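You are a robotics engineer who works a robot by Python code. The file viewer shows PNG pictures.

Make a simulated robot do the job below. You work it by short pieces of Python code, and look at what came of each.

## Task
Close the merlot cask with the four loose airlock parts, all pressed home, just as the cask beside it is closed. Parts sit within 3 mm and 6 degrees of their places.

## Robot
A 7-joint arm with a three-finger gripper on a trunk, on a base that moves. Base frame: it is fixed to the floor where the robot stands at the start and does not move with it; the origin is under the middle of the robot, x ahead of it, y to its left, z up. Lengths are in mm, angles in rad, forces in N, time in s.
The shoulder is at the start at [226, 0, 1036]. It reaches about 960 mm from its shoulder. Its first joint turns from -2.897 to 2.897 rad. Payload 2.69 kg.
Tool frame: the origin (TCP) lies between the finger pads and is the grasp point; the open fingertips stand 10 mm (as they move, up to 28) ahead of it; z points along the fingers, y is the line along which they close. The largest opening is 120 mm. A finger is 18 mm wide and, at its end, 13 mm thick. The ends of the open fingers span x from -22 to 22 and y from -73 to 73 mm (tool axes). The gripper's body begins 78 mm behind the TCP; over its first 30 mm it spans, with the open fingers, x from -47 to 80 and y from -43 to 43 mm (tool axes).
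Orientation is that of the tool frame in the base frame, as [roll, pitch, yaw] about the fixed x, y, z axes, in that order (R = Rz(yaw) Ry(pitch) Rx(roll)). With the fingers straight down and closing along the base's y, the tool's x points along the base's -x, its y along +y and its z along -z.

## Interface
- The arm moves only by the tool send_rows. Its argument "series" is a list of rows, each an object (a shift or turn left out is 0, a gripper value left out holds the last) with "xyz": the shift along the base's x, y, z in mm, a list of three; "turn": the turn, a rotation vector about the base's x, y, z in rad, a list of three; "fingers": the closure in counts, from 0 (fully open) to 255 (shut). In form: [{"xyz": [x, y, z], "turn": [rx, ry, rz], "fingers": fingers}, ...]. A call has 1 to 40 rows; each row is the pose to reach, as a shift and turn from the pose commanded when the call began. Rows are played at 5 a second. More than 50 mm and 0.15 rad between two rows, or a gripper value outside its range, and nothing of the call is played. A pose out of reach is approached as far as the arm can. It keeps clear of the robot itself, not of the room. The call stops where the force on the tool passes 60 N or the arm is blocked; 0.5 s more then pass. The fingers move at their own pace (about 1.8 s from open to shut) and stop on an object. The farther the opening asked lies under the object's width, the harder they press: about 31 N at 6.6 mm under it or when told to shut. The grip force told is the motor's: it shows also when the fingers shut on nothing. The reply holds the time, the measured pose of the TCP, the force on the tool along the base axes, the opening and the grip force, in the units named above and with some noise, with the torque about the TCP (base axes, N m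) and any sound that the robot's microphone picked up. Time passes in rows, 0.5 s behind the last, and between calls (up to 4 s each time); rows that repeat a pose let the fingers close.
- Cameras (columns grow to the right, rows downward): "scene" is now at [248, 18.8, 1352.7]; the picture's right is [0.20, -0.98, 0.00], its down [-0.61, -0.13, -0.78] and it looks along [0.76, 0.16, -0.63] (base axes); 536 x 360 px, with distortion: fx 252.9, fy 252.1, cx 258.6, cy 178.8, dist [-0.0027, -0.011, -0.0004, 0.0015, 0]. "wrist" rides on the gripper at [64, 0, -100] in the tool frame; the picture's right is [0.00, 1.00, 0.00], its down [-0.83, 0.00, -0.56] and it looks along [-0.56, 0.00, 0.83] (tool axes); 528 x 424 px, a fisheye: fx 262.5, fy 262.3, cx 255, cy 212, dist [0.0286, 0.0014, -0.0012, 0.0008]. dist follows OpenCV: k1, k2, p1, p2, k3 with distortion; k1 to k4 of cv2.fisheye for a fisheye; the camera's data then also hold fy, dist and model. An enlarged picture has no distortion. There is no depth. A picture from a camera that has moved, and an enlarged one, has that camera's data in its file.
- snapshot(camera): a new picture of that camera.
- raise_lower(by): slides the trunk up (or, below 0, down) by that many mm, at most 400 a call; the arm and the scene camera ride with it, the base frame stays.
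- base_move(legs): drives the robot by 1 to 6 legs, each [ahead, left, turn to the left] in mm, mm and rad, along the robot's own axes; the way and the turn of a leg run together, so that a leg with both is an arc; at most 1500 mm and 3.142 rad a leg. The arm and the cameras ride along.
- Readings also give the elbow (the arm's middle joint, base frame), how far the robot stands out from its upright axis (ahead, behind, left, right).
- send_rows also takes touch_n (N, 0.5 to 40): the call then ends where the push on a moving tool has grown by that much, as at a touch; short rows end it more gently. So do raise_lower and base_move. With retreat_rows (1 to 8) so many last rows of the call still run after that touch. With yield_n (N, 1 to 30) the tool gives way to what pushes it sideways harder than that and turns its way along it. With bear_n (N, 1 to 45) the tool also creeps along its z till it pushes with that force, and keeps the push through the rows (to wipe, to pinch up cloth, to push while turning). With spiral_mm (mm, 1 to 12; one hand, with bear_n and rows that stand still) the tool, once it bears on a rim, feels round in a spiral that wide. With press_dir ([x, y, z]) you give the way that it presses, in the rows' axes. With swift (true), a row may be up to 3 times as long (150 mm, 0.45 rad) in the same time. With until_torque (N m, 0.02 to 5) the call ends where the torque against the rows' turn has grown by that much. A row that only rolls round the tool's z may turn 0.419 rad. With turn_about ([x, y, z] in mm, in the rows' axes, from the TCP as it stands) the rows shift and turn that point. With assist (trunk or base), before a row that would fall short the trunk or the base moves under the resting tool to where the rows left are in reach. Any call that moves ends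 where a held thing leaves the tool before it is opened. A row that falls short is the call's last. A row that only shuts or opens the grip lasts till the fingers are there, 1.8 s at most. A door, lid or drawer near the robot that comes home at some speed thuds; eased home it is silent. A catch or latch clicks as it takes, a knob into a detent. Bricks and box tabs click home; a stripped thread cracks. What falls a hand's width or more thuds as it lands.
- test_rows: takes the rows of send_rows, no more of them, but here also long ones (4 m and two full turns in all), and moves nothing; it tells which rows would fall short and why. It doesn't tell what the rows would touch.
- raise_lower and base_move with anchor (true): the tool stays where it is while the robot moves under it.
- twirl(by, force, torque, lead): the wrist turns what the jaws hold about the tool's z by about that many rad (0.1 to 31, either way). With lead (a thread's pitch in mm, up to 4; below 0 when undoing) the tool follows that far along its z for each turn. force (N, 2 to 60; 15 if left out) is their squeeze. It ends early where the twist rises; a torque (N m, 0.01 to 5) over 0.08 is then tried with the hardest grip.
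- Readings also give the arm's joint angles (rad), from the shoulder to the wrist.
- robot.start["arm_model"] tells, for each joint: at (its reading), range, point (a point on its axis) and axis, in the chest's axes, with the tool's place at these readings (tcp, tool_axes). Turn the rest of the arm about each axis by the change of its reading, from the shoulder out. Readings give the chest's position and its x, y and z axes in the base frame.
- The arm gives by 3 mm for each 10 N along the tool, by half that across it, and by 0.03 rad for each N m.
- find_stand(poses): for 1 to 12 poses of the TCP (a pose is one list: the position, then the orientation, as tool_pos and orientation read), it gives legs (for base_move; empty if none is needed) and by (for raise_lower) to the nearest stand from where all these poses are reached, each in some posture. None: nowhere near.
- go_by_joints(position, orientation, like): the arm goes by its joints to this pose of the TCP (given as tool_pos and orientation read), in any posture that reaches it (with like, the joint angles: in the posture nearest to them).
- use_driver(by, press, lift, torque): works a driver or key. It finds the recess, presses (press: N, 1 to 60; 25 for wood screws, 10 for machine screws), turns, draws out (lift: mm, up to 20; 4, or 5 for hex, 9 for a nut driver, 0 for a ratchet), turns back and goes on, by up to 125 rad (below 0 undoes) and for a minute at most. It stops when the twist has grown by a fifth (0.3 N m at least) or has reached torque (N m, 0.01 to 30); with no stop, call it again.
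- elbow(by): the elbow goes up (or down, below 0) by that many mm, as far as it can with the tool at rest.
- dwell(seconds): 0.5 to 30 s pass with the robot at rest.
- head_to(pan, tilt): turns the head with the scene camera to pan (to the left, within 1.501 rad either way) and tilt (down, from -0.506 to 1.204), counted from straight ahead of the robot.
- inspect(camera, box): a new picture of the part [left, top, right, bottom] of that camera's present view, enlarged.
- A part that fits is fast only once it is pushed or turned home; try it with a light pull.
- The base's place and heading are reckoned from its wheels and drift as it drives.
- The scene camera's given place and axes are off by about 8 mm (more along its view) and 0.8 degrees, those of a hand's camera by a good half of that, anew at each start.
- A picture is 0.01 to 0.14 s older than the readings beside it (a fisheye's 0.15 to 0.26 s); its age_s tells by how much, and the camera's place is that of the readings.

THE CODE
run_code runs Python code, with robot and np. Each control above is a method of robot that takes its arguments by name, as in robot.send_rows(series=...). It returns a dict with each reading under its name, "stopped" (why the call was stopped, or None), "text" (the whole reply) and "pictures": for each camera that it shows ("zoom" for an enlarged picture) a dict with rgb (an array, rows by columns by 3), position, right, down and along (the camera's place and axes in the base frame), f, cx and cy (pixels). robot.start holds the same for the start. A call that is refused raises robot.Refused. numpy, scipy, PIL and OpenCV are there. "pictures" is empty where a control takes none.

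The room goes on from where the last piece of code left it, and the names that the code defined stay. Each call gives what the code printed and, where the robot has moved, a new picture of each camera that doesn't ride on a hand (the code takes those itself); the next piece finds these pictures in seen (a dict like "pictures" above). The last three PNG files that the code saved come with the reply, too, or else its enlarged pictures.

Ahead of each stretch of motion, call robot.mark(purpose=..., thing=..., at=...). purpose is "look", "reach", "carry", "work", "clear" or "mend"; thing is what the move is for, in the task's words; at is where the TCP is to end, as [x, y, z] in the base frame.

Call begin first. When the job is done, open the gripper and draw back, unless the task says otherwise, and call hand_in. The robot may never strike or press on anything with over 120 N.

Request:
begin()

```text
The code runs in /workdir/runs/start0.
time: 0.0
tool_pos: [486.6, -178.5, 1113.6]
orientation: [3.141, -0.001, 3.139]
contact_force: [0.4, -0.3, 0.0]
ft_torque: [0.0, 0.01, 0.01]
grip_width: 120.1
gripper_force: 0.1
joint angles: [1.719, 1.925, -0.86, 2.014, -0.89, 1.986, -2.562]
elbow: [206.0, -329.7, 1181.6]
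trunk travel left (down, up): [-613.0, 0.0]
robot x, y, heading: [2.9, 3.8, 0.004]
stands out: [538.0, 306.0, 306.0, 406.0]
chest position: [125.3, -0.7, 1036.6]
chest axes: [[1.0, 0.0, 0.0], [0.0, 1.0, 0.0], [0.0, 0.0, 1.0]]
head pan, tilt: [0.201, 0.677]
at 0 s; pictures: scene
```

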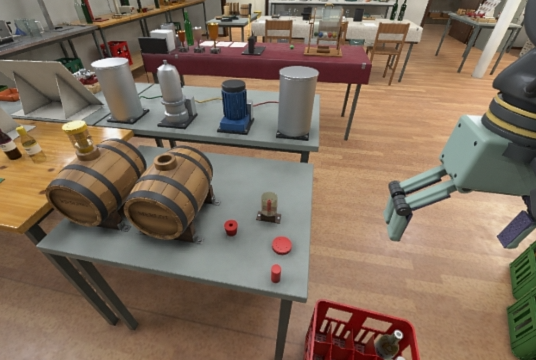

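```python
from PIL import Image
print(robot.start.keys())
print(robot.start['arm_model'])
def save(p,name,scale=1):
    im=Image.fromarray(p['rgb'])
    if scale!=1: im=im.resize((int(im.width*scale),int(im.height*scale)),Image.LANCZOS)
    im.save(name)
z1=robot.inspect(camera='scene',box=[40,105,130,180])
print(z1['text'])
print({k:v for k,v in z1['pictures']['zoom'].items() if k!='rgb'}, z1['pictures']['zoom']['rgb'].shape)
z2=robot.inspect(camera='scene',box=[210,180,320,290])
z3=robot.inspect(camera='scene',box=[30,105,230,250])
save(z1['pictures']['zoom'],'a.png');save(z2['pictures']['zoom'],'b.png');save(z3['pictures']['zoom'],'c.png')
```

```text
dict_keys(['stopped', 'text', 'time', 'tool_pos', 'orientation', 'contact_force', 'ft_torque', 'grip_width', 'gripper_force', 'joint angles', 'elbow', 'trunk travel left (down, up)', 'robot x, y, heading', 'stands out', 'chest position', 'chest axes', 'head pan, tilt', 'pictures', 'arm_model'])
{'at': [1.71845, 1.9244, -0.85975, 2.01463, -0.88959, 1.98601, -2.56162], 'range': [[-2.86234, 2.86234], [-1.15192, 2.16421], [-2.56563, 2.56563], [0.03491, 2.56563], [-2.86234, 2.86234], [-2.00713, 2.00713], [-3.00197, 3.00197]], 'point': [[100.0, 0.0, 100.0], [100.0, 0.0, 0.0], [85.1, -100.2, 37.4], [78.0, -330.1, 146.3], [173.7, -300.4, 213.2], [361.2, -178.1, 312.1], [361.2, -178.0, 242.1]], 'axis': [[0.0, 0.0, -1.0], [-0.9891, 0.147, 0.0], [-0.1379, -0.9279, 0.3463], [-0.607, 0.3555, 0.7108], [0.7661, 0.4997, 0.4042], [-0.5465, 0.8375, 0.0003], [0.0006, 0.0008, -1.0]], 'slides': [False, False, False, False, False, False, False], 'tcp': [361.3, -177.9, 76.7], 'tool_axes': [[-1.0, 0.0018, -0.0006], [0.0018, 1.0, 0.0008], [0.0006, 0.0008, -1.0]]}
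4.69 times; it has an f, cx and cy of its own
{'position': array([ 248. ,   18.8, 1352.7]), 'right': array([ 0.1998, -0.9798,  0.    ]), 'down': array([-0.6143, -0.1253, -0.779 ]), 'along': array([ 0.7633,  0.1557, -0.627 ]), 'f': 1186.1, 'cx': 1090.5, 'cy': 351.2, 'age_s': 0.044} (357, 536, 3)
at 0 s; pictures: a.png, b.png, c.png
```

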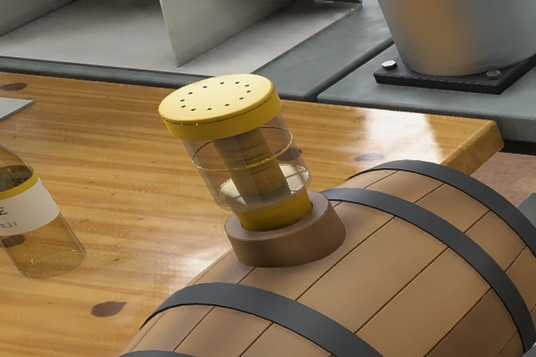

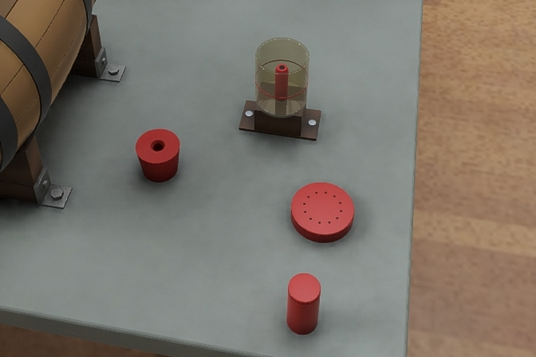

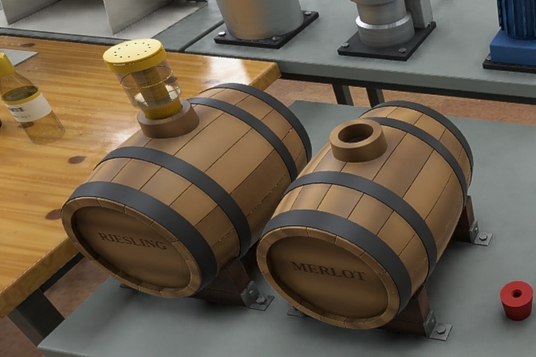

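```python
Z={}
def insp(cam,box,name=None):
    r=robot.inspect(camera=cam,box=box)
    p=r['pictures']['zoom']
    if name: 
        Z[name]=p; save(p,name+'.png',2)
    return p
insp('scene',[232,182,304,230],'body0')
insp('scene',[215,215,305,288],'loose0')
insp('scene',[45,115,120,165],'ref0')
for k in Z: print(k,{a:b for a,b in Z[k].items() if a!='rgb'},Z[k]['rgb'].shape)
print({a:b for a,b in robot.start['pictures']['scene'].items() if a!='rgb'})
```

```text
body0 {'position': array([ 248. ,   18.8, 1352.7]), 'right': array([ 0.1998, -0.9798,  0.    ]), 'down': array([-0.6143, -0.1253, -0.779 ]), 'along': array([ 0.7633,  0.1557, -0.627 ]), 'f': 1876.1, 'cx': 198.3, 'cy': -23.9, 'age_s': 0.044} (357, 536, 3)
loose0 {'position': array([ 248. ,   18.8, 1352.7]), 'right': array([ 0.1998, -0.9798,  0.    ]), 'down': array([-0.6143, -0.1253, -0.779 ]), 'along': array([ 0.7633,  0.1557, -0.627 ]), 'f': 1230.8, 'cx': 261.6, 'cy': -176.9, 'age_s': 0.044} (357, 536, 3)
ref0 {'position': array([ 248. ,   18.8, 1352.7]), 'right': array([ 0.1998, -0.9798,  0.    ]), 'down': array([-0.6143, -0.1253, -0.779 ]), 'along': array([ 0.7633,  0.1557, -0.627 ]), 'f': 1755.2, 'cx': 1501.7, 'cy': 451.0, 'age_s': 0.044} (357, 536, 3)
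{'position': array([ 248. ,   18.8, 1352.7]), 'right': array([ 0.1998, -0.9798,  0.    ]), 'down': array([-0.6143, -0.1253, -0.779 ]), 'along': array([ 0.7633,  0.1557, -0.627 ]), 'f': 252.9, 'cx': 258.6, 'cy': 178.8, 'fy': 252.1, 'dist': array([-0.0027, -0.011 , -0.0004,  0.0015,  0.    ]), 'model': 'radial', 'age_s': 0.044}
at 0 s; pictures: body0.png, loose0.png, ref0.png
```

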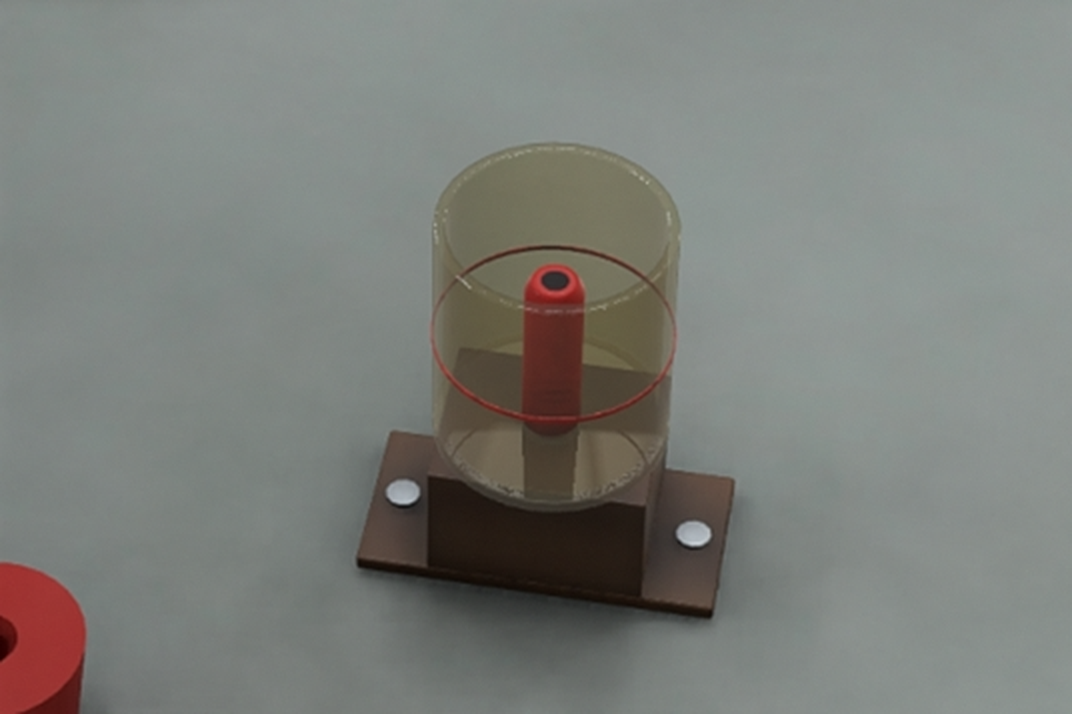

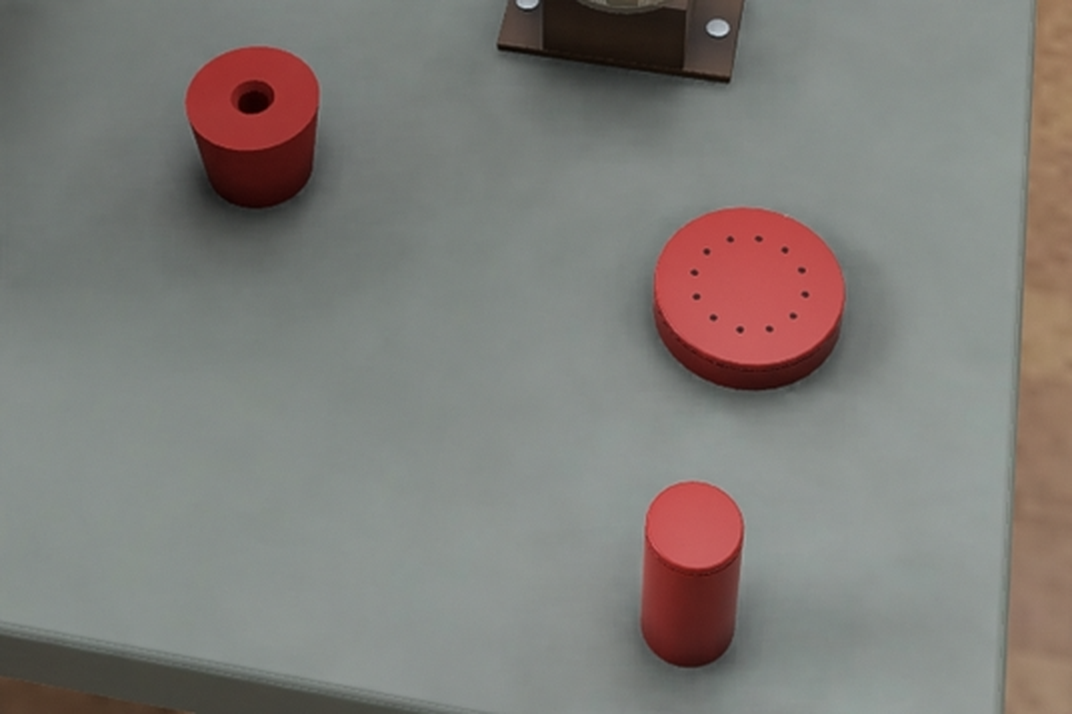

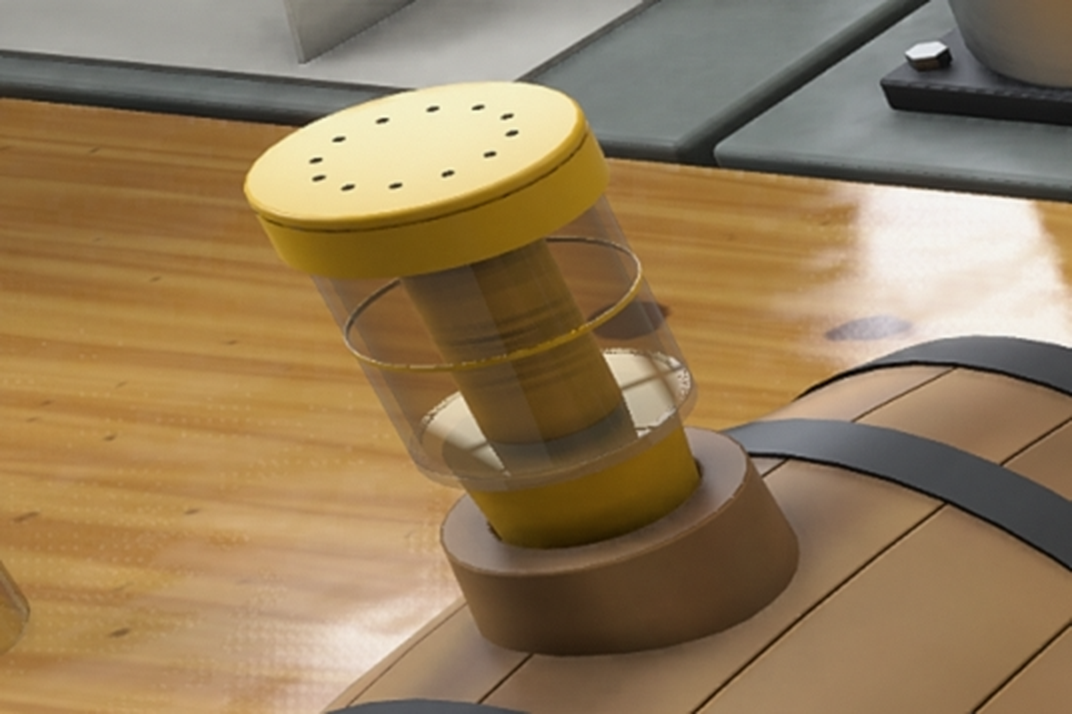

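```python
r=robot.snapshot(camera='wrist'); W0=r['pictures']['wrist']; save(W0,'w0.png',2)
print({a:b for a,b in W0.items() if a!='rgb'})
S0=robot.snapshot(camera='scene')['pictures']['scene']; save(S0,'s0.png',2)
```

```text
{'position': array([ 422.6, -178.8, 1213. ]), 'right': array([-2.8e-03,  1.0e+00,  6.0e-04]), 'down': array([0.8306, 0.002 , 0.5569]), 'along': array([ 0.5569,  0.002 , -0.8306]), 'f': 262.5, 'cx': 255.0, 'cy': 212.0, 'fy': 262.3, 'dist': array([ 0.0286,  0.0014, -0.0012,  0.0008]), 'model': 'fisheye', 'age_s': 0.225}
at 0 s; pictures: w0.png, s0.png
```

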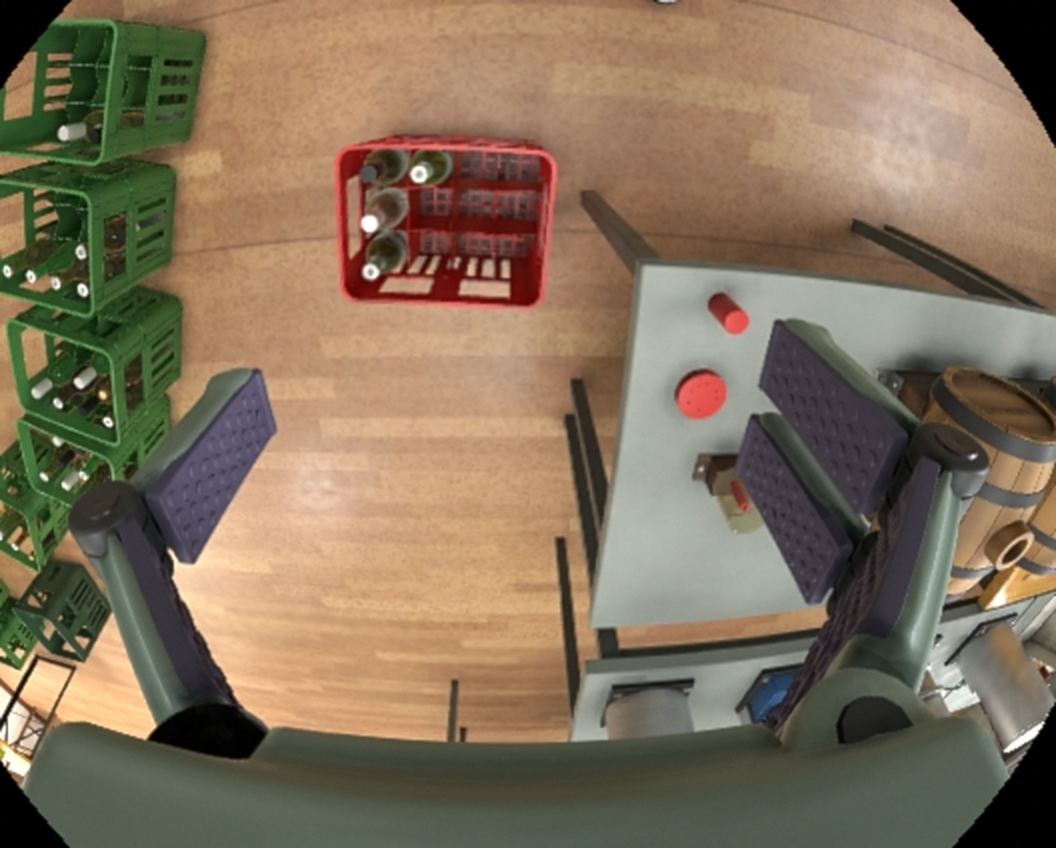

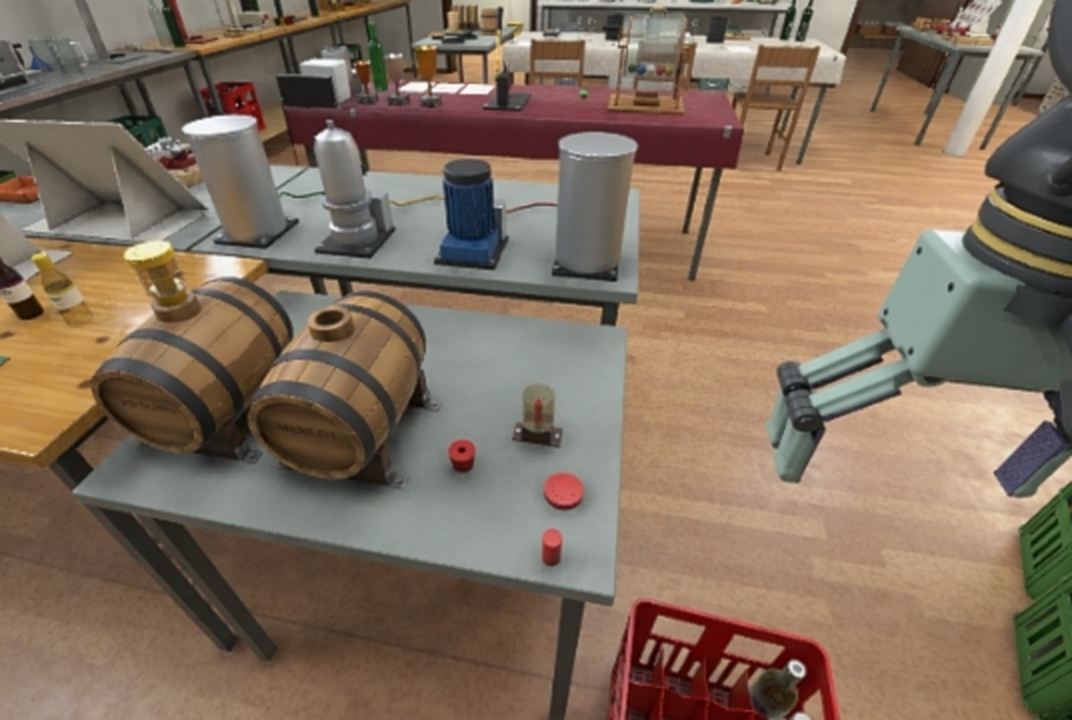

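```python
insp('wrist',[310,120,410,220],'wl0')
insp('wrist',[330,210,400,280],'wb0')
insp('wrist',[470,245,528,300],'wh0')
for k in ['wl0','wb0','wh0']: print(k,{a:b for a,b in Z[k].items() if a!='rgb'},Z[k]['rgb'].shape)
```

```text
wl0 {'position': array([ 422.6, -178.8, 1213. ]), 'right': array([-2.8e-03,  1.0e+00,  6.0e-04]), 'down': array([0.8306, 0.002 , 0.5569]), 'along': array([ 0.5569,  0.002 , -0.8306]), 'f': 1100.9, 'cx': -234.2, 'cy': 471.2, 'age_s': 0.225} (528, 528, 3)
wb0 {'position': array([ 422.6, -178.8, 1213. ]), 'right': array([-2.8e-03,  1.0e+00,  6.0e-04]), 'down': array([0.8306, 0.002 , 0.5569]), 'along': array([ 0.5569,  0.002 , -0.8306]), 'f': 1593.6, 'cx': -467.4, 'cy': 36.7, 'age_s': 0.225} (528, 528, 3)
wh0 {'position': array([ 422.6, -178.8, 1213. ]), 'right': array([-2.8e-03,  1.0e+00,  6.0e-04]), 'down': array([0.8306, 0.002 , 0.5569]), 'along': array([ 0.5569,  0.002 , -0.8306]), 'f': 820.1, 'cx': -856.6, 'cy': -25.4, 'age_s': 0.225} (528, 528, 3)
at 0 s; pictures: wl0.png, wb0.png, wh0.png
```

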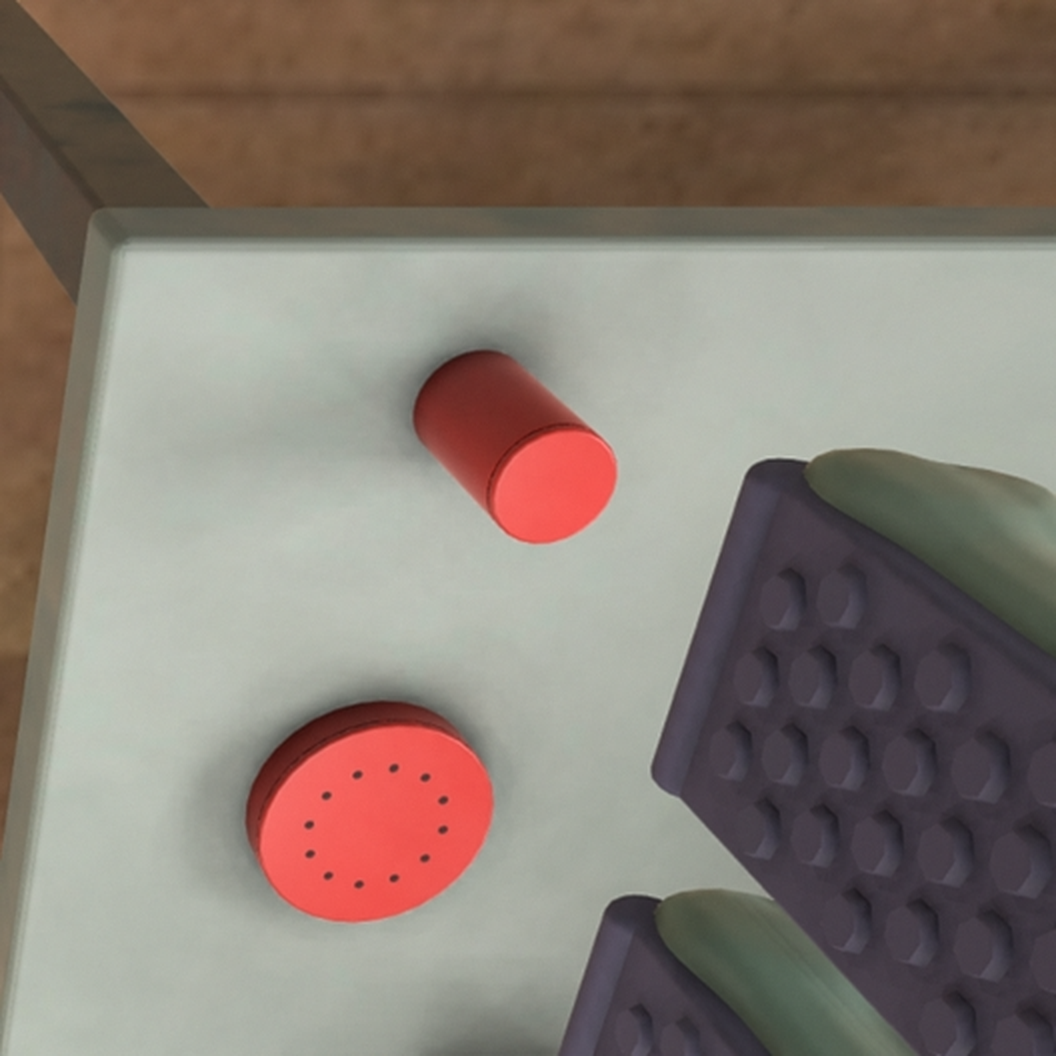

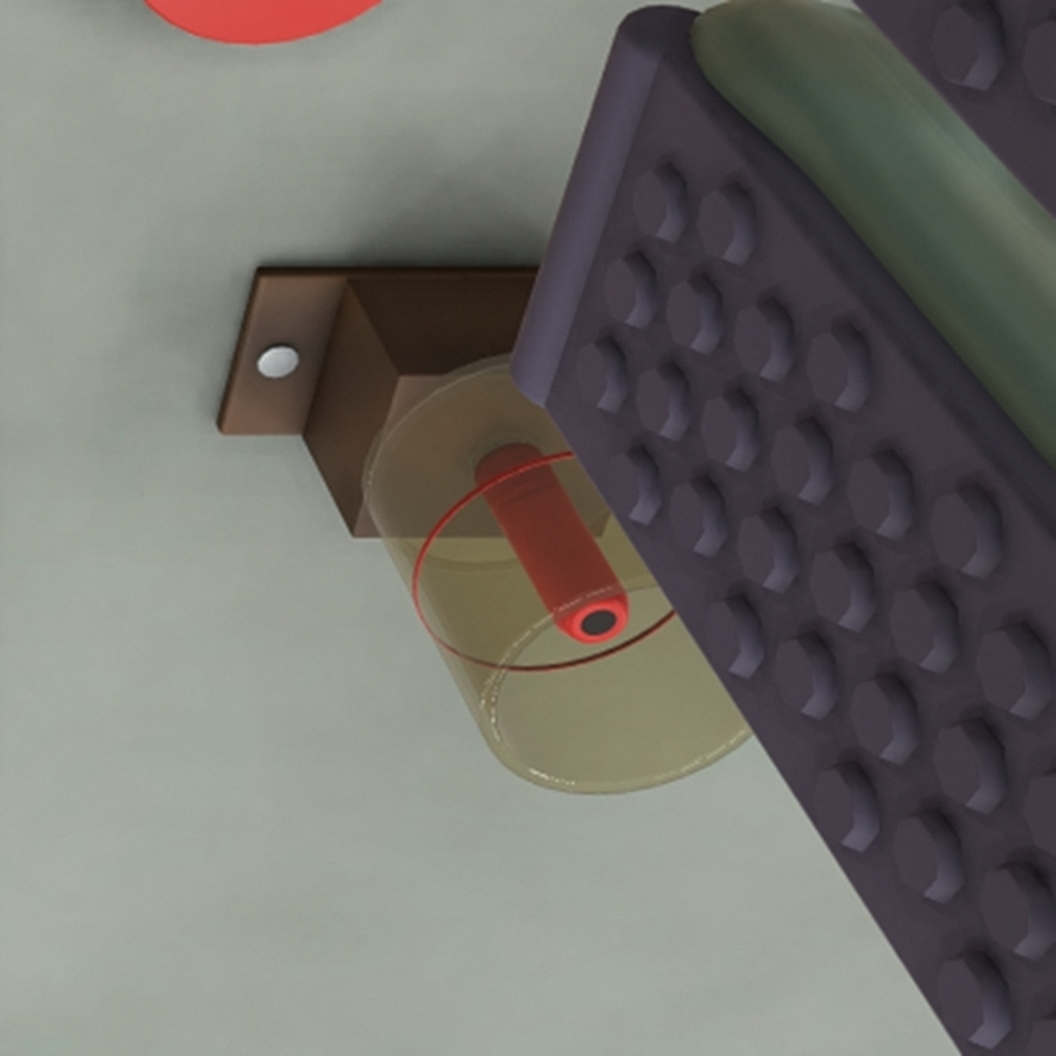

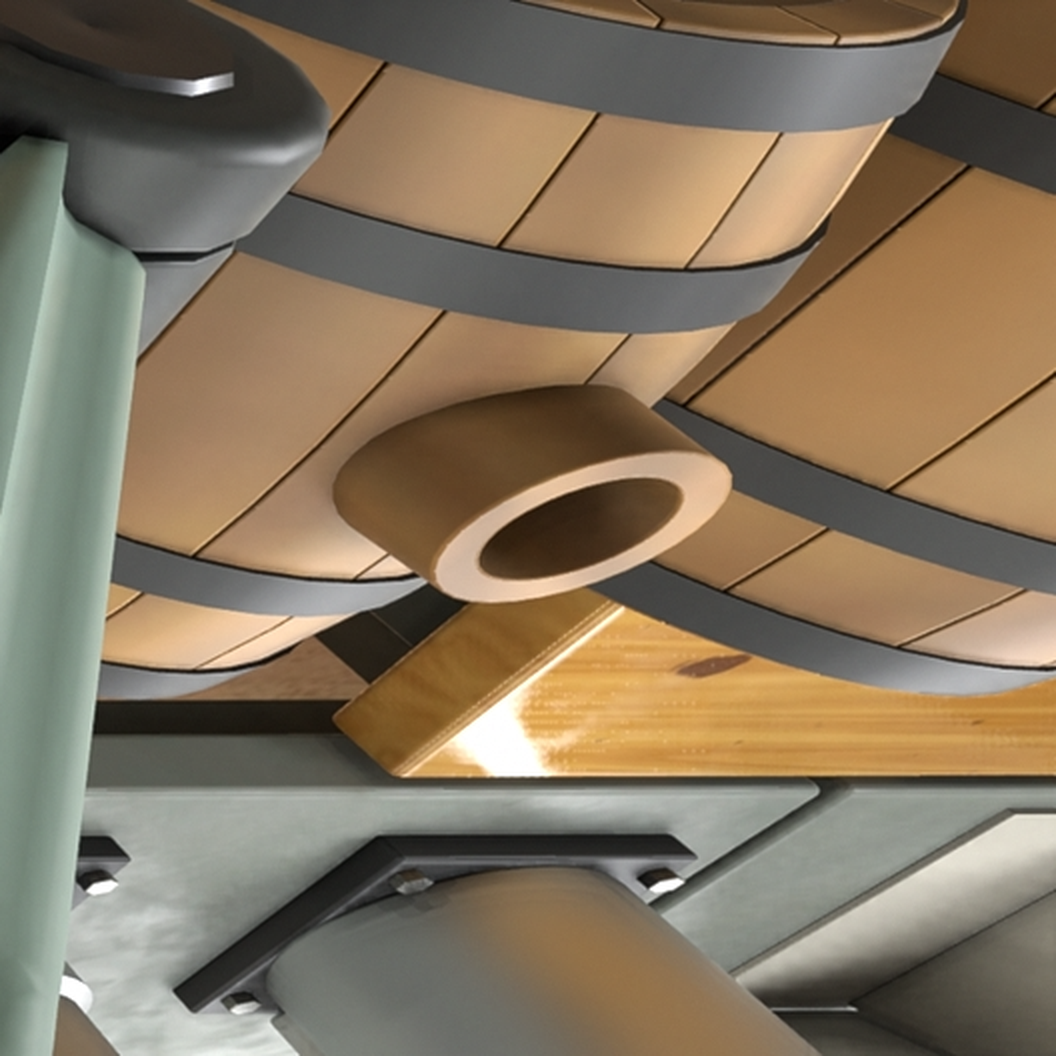

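```python
insp('scene',[135,140,195,180],'hole0')
insp('scene',[255,240,335,310],'corner0')
insp('scene',[200,205,260,245],'bung0')
for k in ['hole0','corner0','bung0']: print(k,{a:b for a,b in Z[k].items() if a!='rgb'},Z[k]['rgb'].shape)
```

```text
hole0 {'position': array([ 248. ,   18.8, 1352.7]), 'right': array([ 0.1998, -0.9798,  0.    ]), 'down': array([-0.6143, -0.1253, -0.779 ]), 'along': array([ 0.7633,  0.1557, -0.627 ]), 'f': 2245.6, 'cx': 1101.1, 'cy': 346.4, 'age_s': 0.044} (357, 536, 3)
corner0 {'position': array([ 248. ,   18.8, 1352.7]), 'right': array([ 0.1998, -0.9798,  0.    ]), 'down': array([-0.6143, -0.1253, -0.779 ]), 'along': array([ 0.7633,  0.1557, -0.627 ]), 'f': 1282.2, 'cx': 83.7, 'cy': -311.4, 'age_s': 0.044} (357, 536, 3)
bung0 {'position': array([ 248. ,   18.8, 1352.7]), 'right': array([ 0.1998, -0.9798,  0.    ]), 'down': array([-0.6143, -0.1253, -0.779 ]), 'along': array([ 0.7633,  0.1557, -0.627 ]), 'f': 2247.3, 'cx': 522.7, 'cy': -233.7, 'age_s': 0.044} (357, 536, 3)
at 0 s; pictures: hole0.png, corner0.png, bung0.png
```

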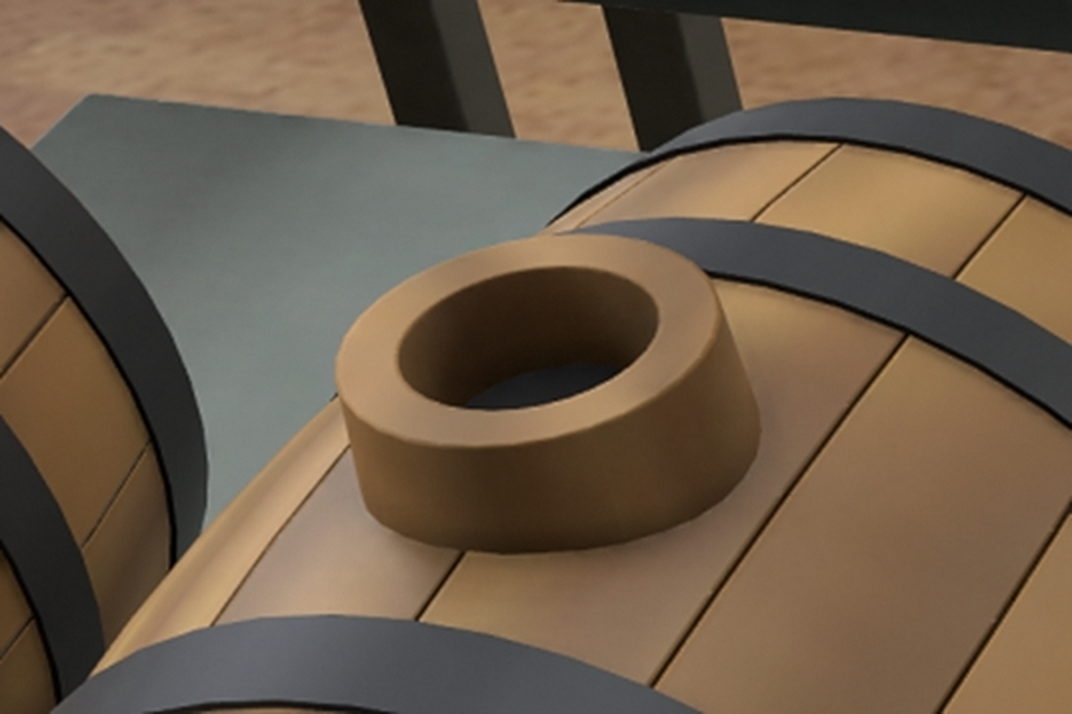

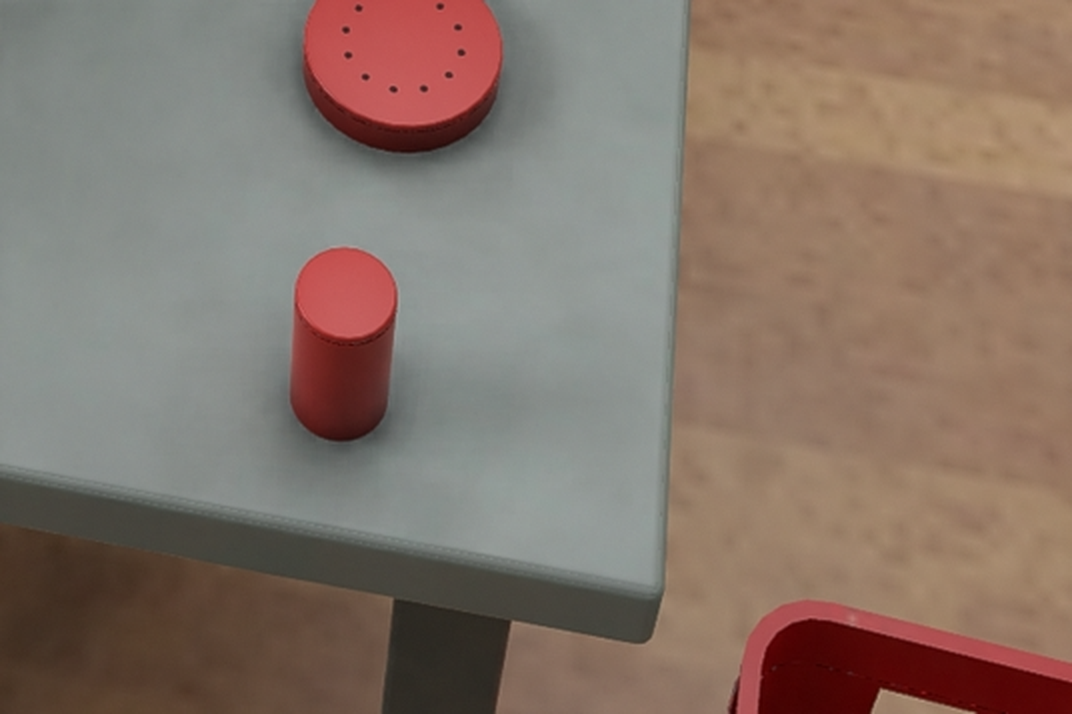

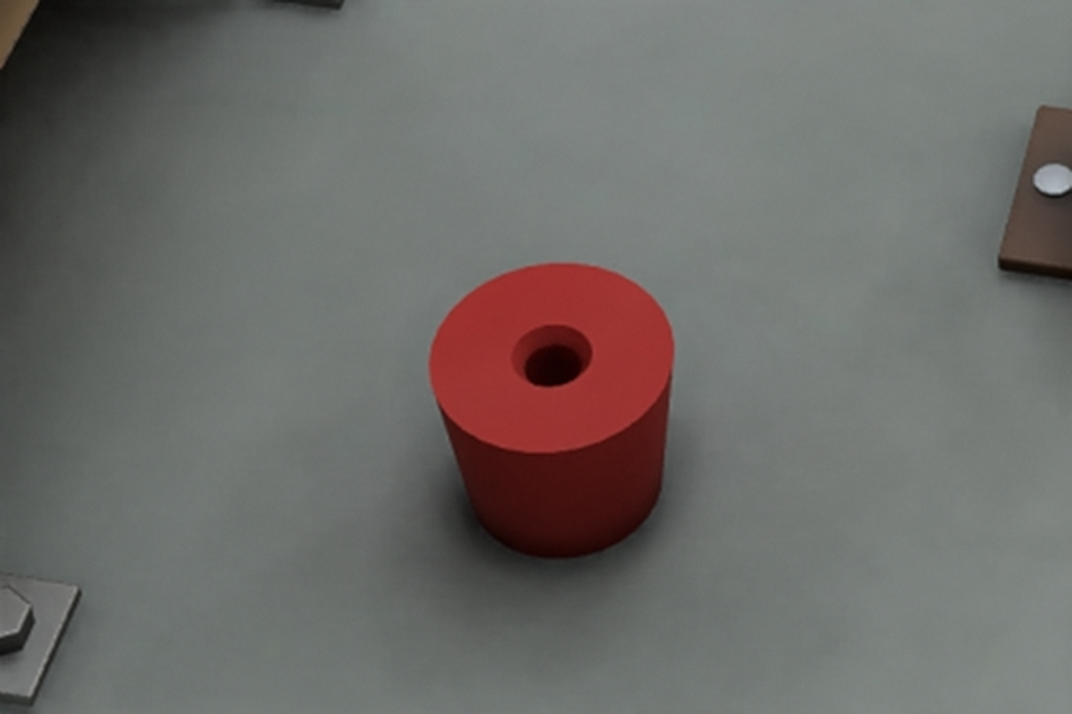

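```python
import cv2
from scipy.spatial.transform import Rotation as Rot
from scipy.optimize import least_squares
np.set_printoptions(precision=2,suppress=True)
def ray(p,U,V,s=2):
    u=(U+0.5)/s-0.5; v=(V+0.5)/s-0.5
    if 'dist' in p and p.get('dist') is not None:
        K=np.array([[p['f'],0,p['cx']],[0,p['fy'],p['cy']],[0,0,1.]])
        pt=np.array([[[u,v]]],float)
        if p['model']=='fisheye': x,y=cv2.fisheye.undistortPoints(pt,K,np.array(p['dist']))[0,0]
        else: x,y=cv2.undistortPoints(pt,K,np.array(p['dist']))[0,0]
    else:
        x=(u-p['cx'])/p['f']; y=(v-p['cy'])/p['f']
    d=x*np.array(p['right'])+y*np.array(p['down'])+np.array(p['along'])
    return np.array(p['position'],float),d/np.linalg.norm(d)
def tri(*rays):
    A=np.zeros((3,3));b=np.zeros(3)
    for o,d in rays:
        M=np.eye(3)-np.outer(d,d);A+=M;b+=M@o
    X=np.linalg.solve(A,b)
    return X,[float(np.linalg.norm(np.cross(X-o,d))) for o,d in rays]
def onz(r,z):
    o,d=r; return o+d*(z-o[2])/d[2]
def proj(p,X,s=2):
    X=np.atleast_2d(X)-np.array(p['position'])
    c=np.stack([X@np.array(p['right']),X@np.array(p['down']),X@np.array(p['along'])],1)
    if 'dist' in p and p.get('dist') is not None:
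        K=np.array([[p['f'],0,p['cx']],[0,p['fy'],p['cy']],[0,0,1.]])
        if p['model']=='fisheye': uv=cv2.fisheye.projectPoints(c[None],np.zeros(3),np.zeros(3),K,np.array(p['dist']))[0][0]
        else: uv=cv2.projectPoints(c,np.zeros(3),np.zeros(3),K,np.array(p['dist']))[0][:,0]
    else:
        uv=np.stack([p['cx']+p['f']*c[:,0]/c[:,2],p['cy']+p['f']*c[:,1]/c[:,2]],1)
    return (uv+0.5)*s-0.5
print('lid top',tri(ray(Z['loose0'],750,284),ray(Z['wl0'],376,826)))
print('bell top',tri(ray(Z['loose0'],694,525),ray(Z['wl0'],555,486)))
print('corner',tri(ray(Z['corner0'],660,590),ray(Z['wl0'],120,243)))
print('tube top',tri(ray(Z['body0'],555,280),ray(Z['wb0'],598,621)))
print('screw',tri(ray(Z['body0'],693,533),ray(Z['wb0'],278,361)))
print('hole',tri(ray(Z['hole0'],528,337),ray(Z['wh0'],581,528)))
```

```text
lid top (array([718.57,  43.1 , 721.43]), [3.119820282079678, 3.1198202820795244])
bell top (array([608.76,  45.7 , 761.66]), [3.3415434489936304, 3.3415434489935847])
corner (array([572.31, -42.42, 711.96]), [4.938324675351553, 4.93832467535158])
tube top (array([830.43, 102.75, 786.48]), [1.8652771742807126, 1.8652771742807706])
screw (array([832.02,  68.89, 710.64]), [2.667170310805373, 2.6671703108051474])
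hole (array([767.72, 392.95, 954.48]), [0.05451306992928409, 0.054513069929226034])
at 0 s; pictures: none, as the robot has not moved
```

```python
for n,(U,V) in dict(crate1=(557,150),crate2=(338,150),crate3=(545,303)).items():
    print(n,onz(ray(W0,U,V),280),onz(ray(W0,U,V),0))
print('leg foot',onz(ray(W0,588,195),0),onz(ray(W0,857,224),0),onz(ray(S0,266,655),0),onz(ray(S0,228,645),0))
print('table corners',[onz(ray(S0,U,V),710) for U,V in [(78,489),(613,595),(626,328)]])
print('bung top',onz(ray(Z['bung0'],552,355),742), 'bottom', onz(ray(Z['bung0'],563,480),710))
print('ref collar',onz(ray(Z['ref0'],597,500),954))
down=[np.pi,0,np.pi]
poses=[[768,393,1150]+down,[768,393,970]+down,[609,46,760]+down,[830,103,780]+down,[775,235,750]+down,[718,43,735]+down]
r=robot.find_stand(poses=poses); print(r['text'])
```

```text
crate1 [488.06 -99.39 280.  ] [507.7  -75.56   0.  ]
crate2 [ 474.83 -477.54  280.  ] [ 490.5  -567.19    0.  ]
crate3 [ 772.64 -112.43  280.  ] [877.69 -92.51   0.  ]
leg foot [608.9   -2.01   0.  ] [607.95 719.95   0.  ] [618.33 730.94   0.  ] [619.15 838.3    0.  ]
table corners [array([576.43, 781.04, 710.  ]), array([579.11, -37.94, 710.  ]), array([1180.92,  -32.61,  710.  ])]
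bung top [747.24 209.64 742.  ] bottom [745.52 209.37 710.  ]
ref collar [764.65 643.06 954.  ]
legs: [[150.0, 225.0, 0.0]]
by: 0.0
at 0 s; pictures: scene
```

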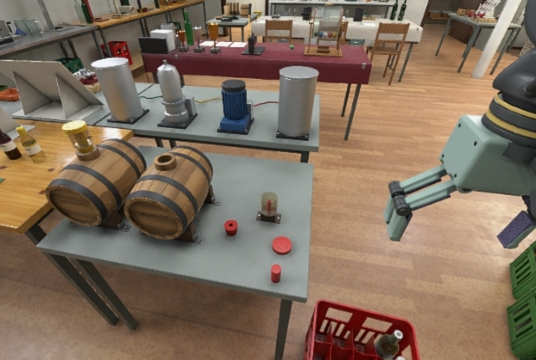

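```python
AM=robot.start['arm_model']
q0=np.array(AM['at']); QR=np.array(AM['range']); PT=np.array(AM['point']); AX=np.array(AM['axis']); AX/=np.linalg.norm(AX,axis=1)[:,None]
def fk(q):
    R=np.eye(3);t=np.zeros(3);el=None
    for i in range(7):
        if i==3: el=R@PT[3]+t
        Ri=Rot.from_rotvec(AX[i]*(q[i]-q0[i])).as_matrix()
        t=R@(PT[i]-Ri@PT[i])+t;R=R@Ri
    return R@np.array(AM['tcp'])+t, R@np.array(AM['tool_axes']).T, el
def Rdown(yaw=0): return Rot.from_euler('xyz',[np.pi,0,np.pi+yaw]).as_matrix()
def ik(p,R,qs):
    def f(q):
        P,Rr,el=fk(q)
        return np.r_[P-p,300*Rot.from_matrix(Rr@R.T).as_rotvec(),3*(q-qs)]
    s=least_squares(f,np.clip(qs,QR[:,0]+.02,QR[:,1]-.02),bounds=(QR[:,0]+.01,QR[:,1]-.01))
    return s.x,np.linalg.norm(s.fun[:6])
for dx,dy in [(150,225),(120,200),(100,260),(150,150)]:
    ch=np.array([125.3+dx,-0.7+dy,1036.6]); print(dx,dy)
    for n,p in dict(bung=[747,210,750],hole=[768,393,985],holeup=[768,393,1110],body=[830,103,790],bell=[609,46,770],lid=[718,43,735]).items():
        q,e=ik(np.array(p)-ch,Rdown(),q0)
        print('  ',n,q,round(e,1),'margin',np.min(np.minimum(q-QR[:,0],QR[:,1]-q)).round(2),'elbow',fk(q)[2]+ch)
```

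```text
150 225
   bung [ 1.17  1.43 -1.66  2.25 -1.73  1.59 -2.06] 0.1 margin 0.32 elbow [545.81 -90.5  984.82]
   hole [ 0.67  2.01 -1.36  1.94 -1.09  1.59 -1.82] 0.1 margin 0.16 elbow [ 650.7    51.79 1195.51]
   holeup [ 0.65  2.15 -1.21  1.7  -0.93  1.79 -1.9 ] 0.1 margin 0.01 elbow [ 629.68   74.13 1245.38]
   body [ 1.22  1.53 -1.57  1.92 -1.61  1.59 -2.44] 0.0 margin 0.42 elbow [ 531.76 -101.49 1021.31]
   bell [ 1.9   1.51 -1.66  2.5  -1.68  1.56 -2.55] 0.1 margin 0.07 elbow [ 291.44 -126.78 1012.81]
   lid [ 1.59  1.46 -1.7   2.19 -1.74  1.53 -2.53] 0.1 margin 0.38 elbow [ 403.1  -133.53  991.42]
120 200
   bung [ 1.06  1.44 -1.64  2.15 -1.72  1.58 -2.05] 0.1 margin 0.42 elbow [551.   -93.91 985.9 ]
   hole [ 0.55  1.96 -1.39  1.81 -1.15  1.64 -1.83] 0.1 margin 0.2 elbow [ 644.7    55.42 1179.83]
   holeup [ 0.53  2.15 -1.29  1.57 -0.97  1.8  -1.94] 0.1 margin 0.01 elbow [ 617.46   80.43 1243.12]
   body [ 1.11  1.53 -1.57  1.83 -1.61  1.58 -2.42] 0.0 margin 0.42 elbow [ 536.08 -107.68 1021.83]
   bell [ 1.76  1.5  -1.65  2.46 -1.68  1.57 -2.44] 0.1 margin 0.1 elbow [ 311.72 -159.83 1009.2 ]
   lid [ 1.47  1.45 -1.69  2.13 -1.74  1.54 -2.47] 0.1 margin 0.43 elbow [ 414.38 -152.56  988.88]
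100 260
   bung [ 1.16  1.45 -1.64  2.07 -1.71  1.57 -2.23] 0.1 margin 0.44 elbow [500.11 -54.17 991.5 ]
   hole [ 0.69  1.94 -1.37  1.82 -1.16  1.66 -1.95] 0.1 margin 0.22 elbow [ 604.42   73.95 1172.94]
   holeup [ 0.67  2.15 -1.28  1.58 -0.97  1.8  -2.07] 0.1 margin 0.01 elbow [ 577.7   102.89 1243.2 ]
   body [ 1.15  1.53 -1.57  1.7  -1.61  1.58 -2.59] 0.0 margin 0.41 elbow [ 504.52  -54.64 1023.24]
   bell [ 1.8   1.51 -1.64  2.31 -1.66  1.56 -2.63] 0.1 margin 0.26 elbow [ 277.58  -98.46 1012.44]
   lid [ 1.5   1.46 -1.67  1.98 -1.71  1.52 -2.65] 0.0 margin 0.35 elbow [384.52 -94.94 993.47]
150 150
   bung [ 0.97  1.42 -1.65  2.23 -1.74  1.6  -1.87] 0.1 margin 0.34 elbow [ 606.3  -123.09  979.15]
   hole [ 0.44  1.99 -1.4   1.82 -1.12  1.62 -1.71] 0.1 margin 0.18 elbow [ 685.78   42.26 1188.25]
   holeup [ 0.41  2.15 -1.28  1.58 -0.97  1.8  -1.81] 0.1 margin 0.01 elbow [ 659.47   63.42 1243.3 ]
   body [ 1.09  1.53 -1.57  1.97 -1.61  1.59 -2.26] 0.0 margin 0.42 elbow [ 574.09 -152.47 1020.18]
   bell [ 1.7   1.5  -1.67  2.56 -1.67  1.58 -2.28] 14.3 margin 0.01 elbow [ 363.99 -211.05 1007.06]
   lid [ 1.46  1.44 -1.71  2.28 -1.76  1.55 -2.31] 0.1 margin 0.29 elbow [ 450.84 -200.38  983.03]
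at 0 s; pictures: none, as the robot has not moved
```

```python
robot.mark(purpose='reach',thing='bung (airlock part)',at=[597,72,1113])
r=robot.base_move(legs=[[110,250,0]]); print(r['text'])
LOG=[]
def state():
    r=robot.snapshot(camera='wrist'); return r
r1=robot.snapshot(camera='wrist'); print(r1['text']); W1=r1['pictures']['wrist']; save(W1,'w1.png',2)
S1=robot.snapshot(camera='scene')['pictures']['scene']; save(S1,'s1.png',2)
print({a:b for a,b in W1.items() if a!='rgb'});print({a:b for a,b in S1.items() if a!='rgb'})
```

```text
time: 2.8
tool_pos: [602.7, 76.8, 1112.9]
orientation: [3.14, 0.001, -3.137]
contact_force: [-0.2, 0.2, -0.1]
ft_torque: [-0.03, 0.02, 0.04]
grip_width: 120.1
gripper_force: 0.1
joint angles: [1.719, 1.925, -0.86, 2.014, -0.89, 1.986, -2.562]
elbow: [317.7, -79.7, 1184.6]
trunk travel left (down, up): [-613.0, 0.0]
robot x, y, heading: [113.8, 251.8, 0.005]
stands out: [538.0, 306.0, 306.0, 406.0]
chest position: [239.4, 252.0, 1036.0]
chest axes: [[1.0, 0.0057, -0.0001], [-0.0057, 1.0, -0.0002], [0.0001, 0.0002, 1.0]]
head pan, tilt: [0.201, 0.677]
taken
{'position': array([ 537.5,   75.1, 1212.3]), 'right': array([-0.01,  1.  ,  0.  ]), 'down': array([0.83, 0.01, 0.56]), 'along': array([ 0.56,  0.01, -0.83]), 'f': 262.5, 'cx': 255.0, 'cy': 212.0, 'fy': 262.3, 'dist': array([ 0.03,  0.  , -0.  ,  0.  ]), 'model': 'fisheye', 'age_s': 0.238}
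{'position': array([ 361.6,  272. , 1352.6]), 'right': array([ 0.21, -0.98,  0.  ]), 'down': array([-0.61, -0.13, -0.78]), 'along': array([ 0.76,  0.16, -0.63]), 'f': 252.9, 'cx': 258.6, 'cy': 178.8, 'fy': 252.1, 'dist': array([-0.  , -0.01, -0.  ,  0.  ,  0.  ]), 'model': 'radial', 'age_s': 0.024}
at 3 s; pictures: scene, w1.png, s1.png
```

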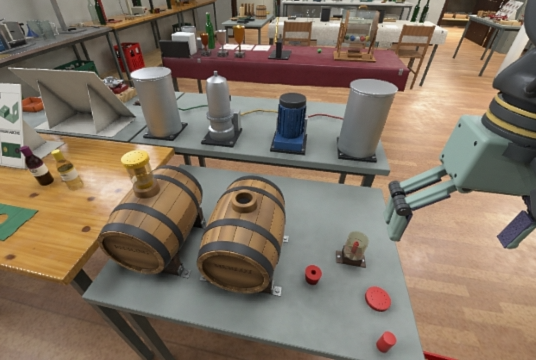

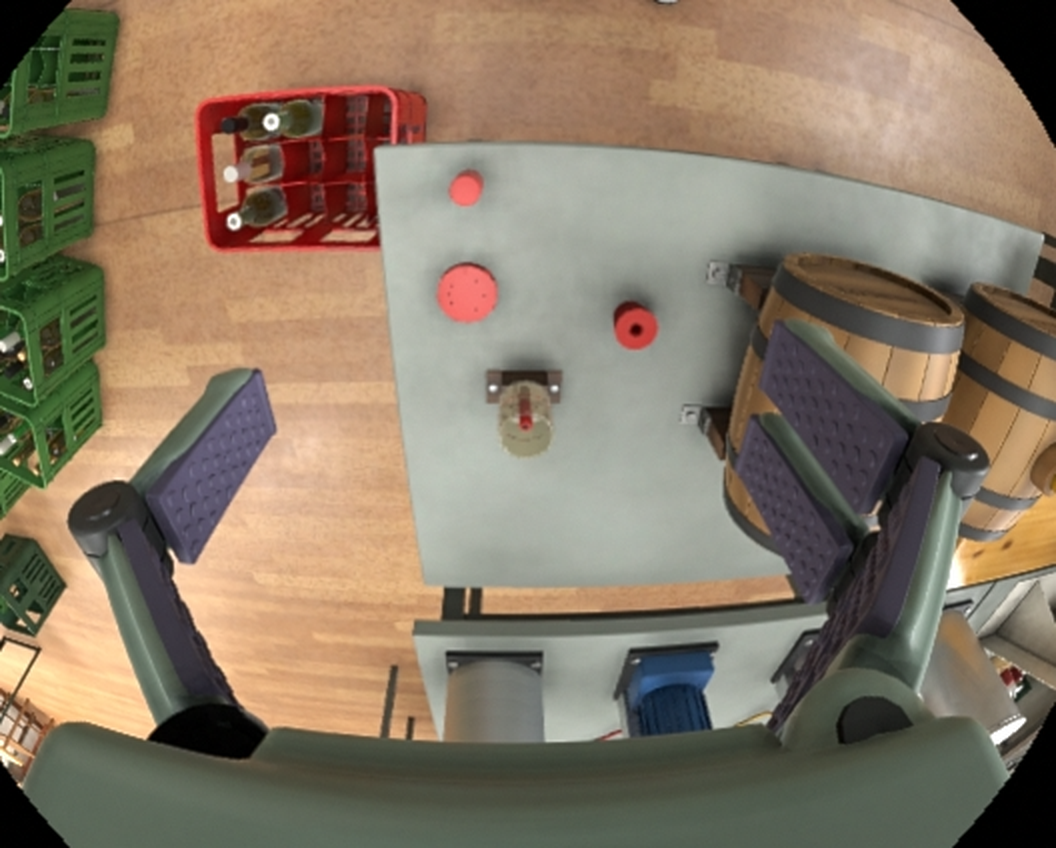

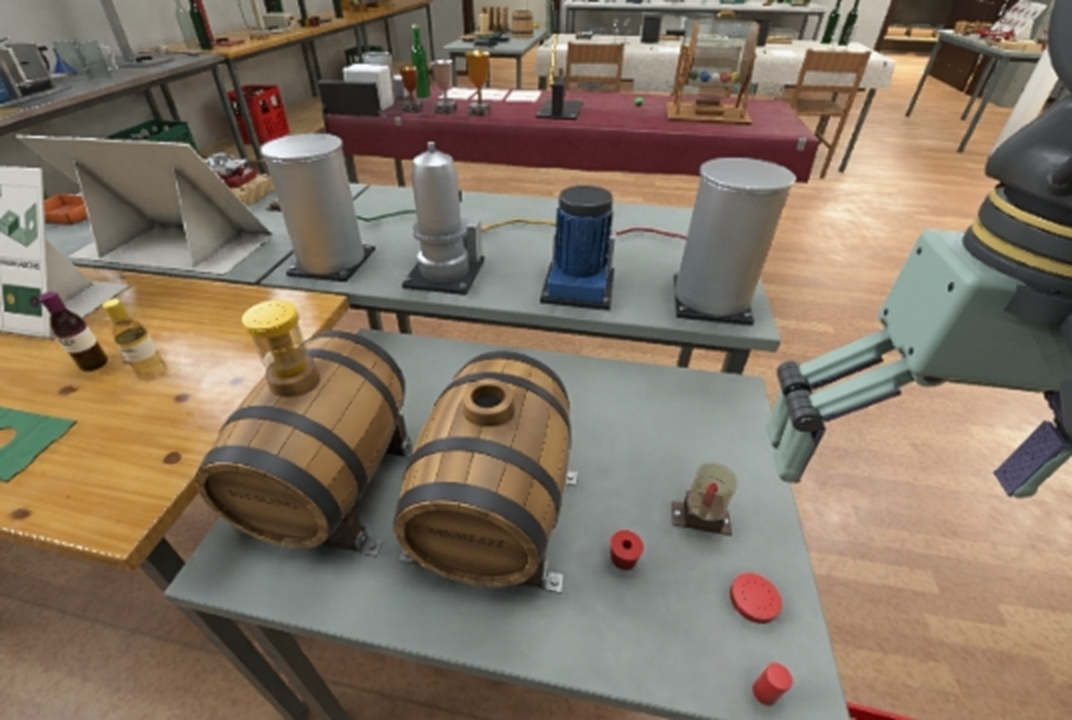

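```python
insp('scene',[214,180,274,220],'hole1')
insp('scene',[95,143,185,203],'ref1')
insp('scene',[295,225,385,290],'parts1')
```

```text
at 3 s; pictures: hole1.png, ref1.png, parts1.png
```

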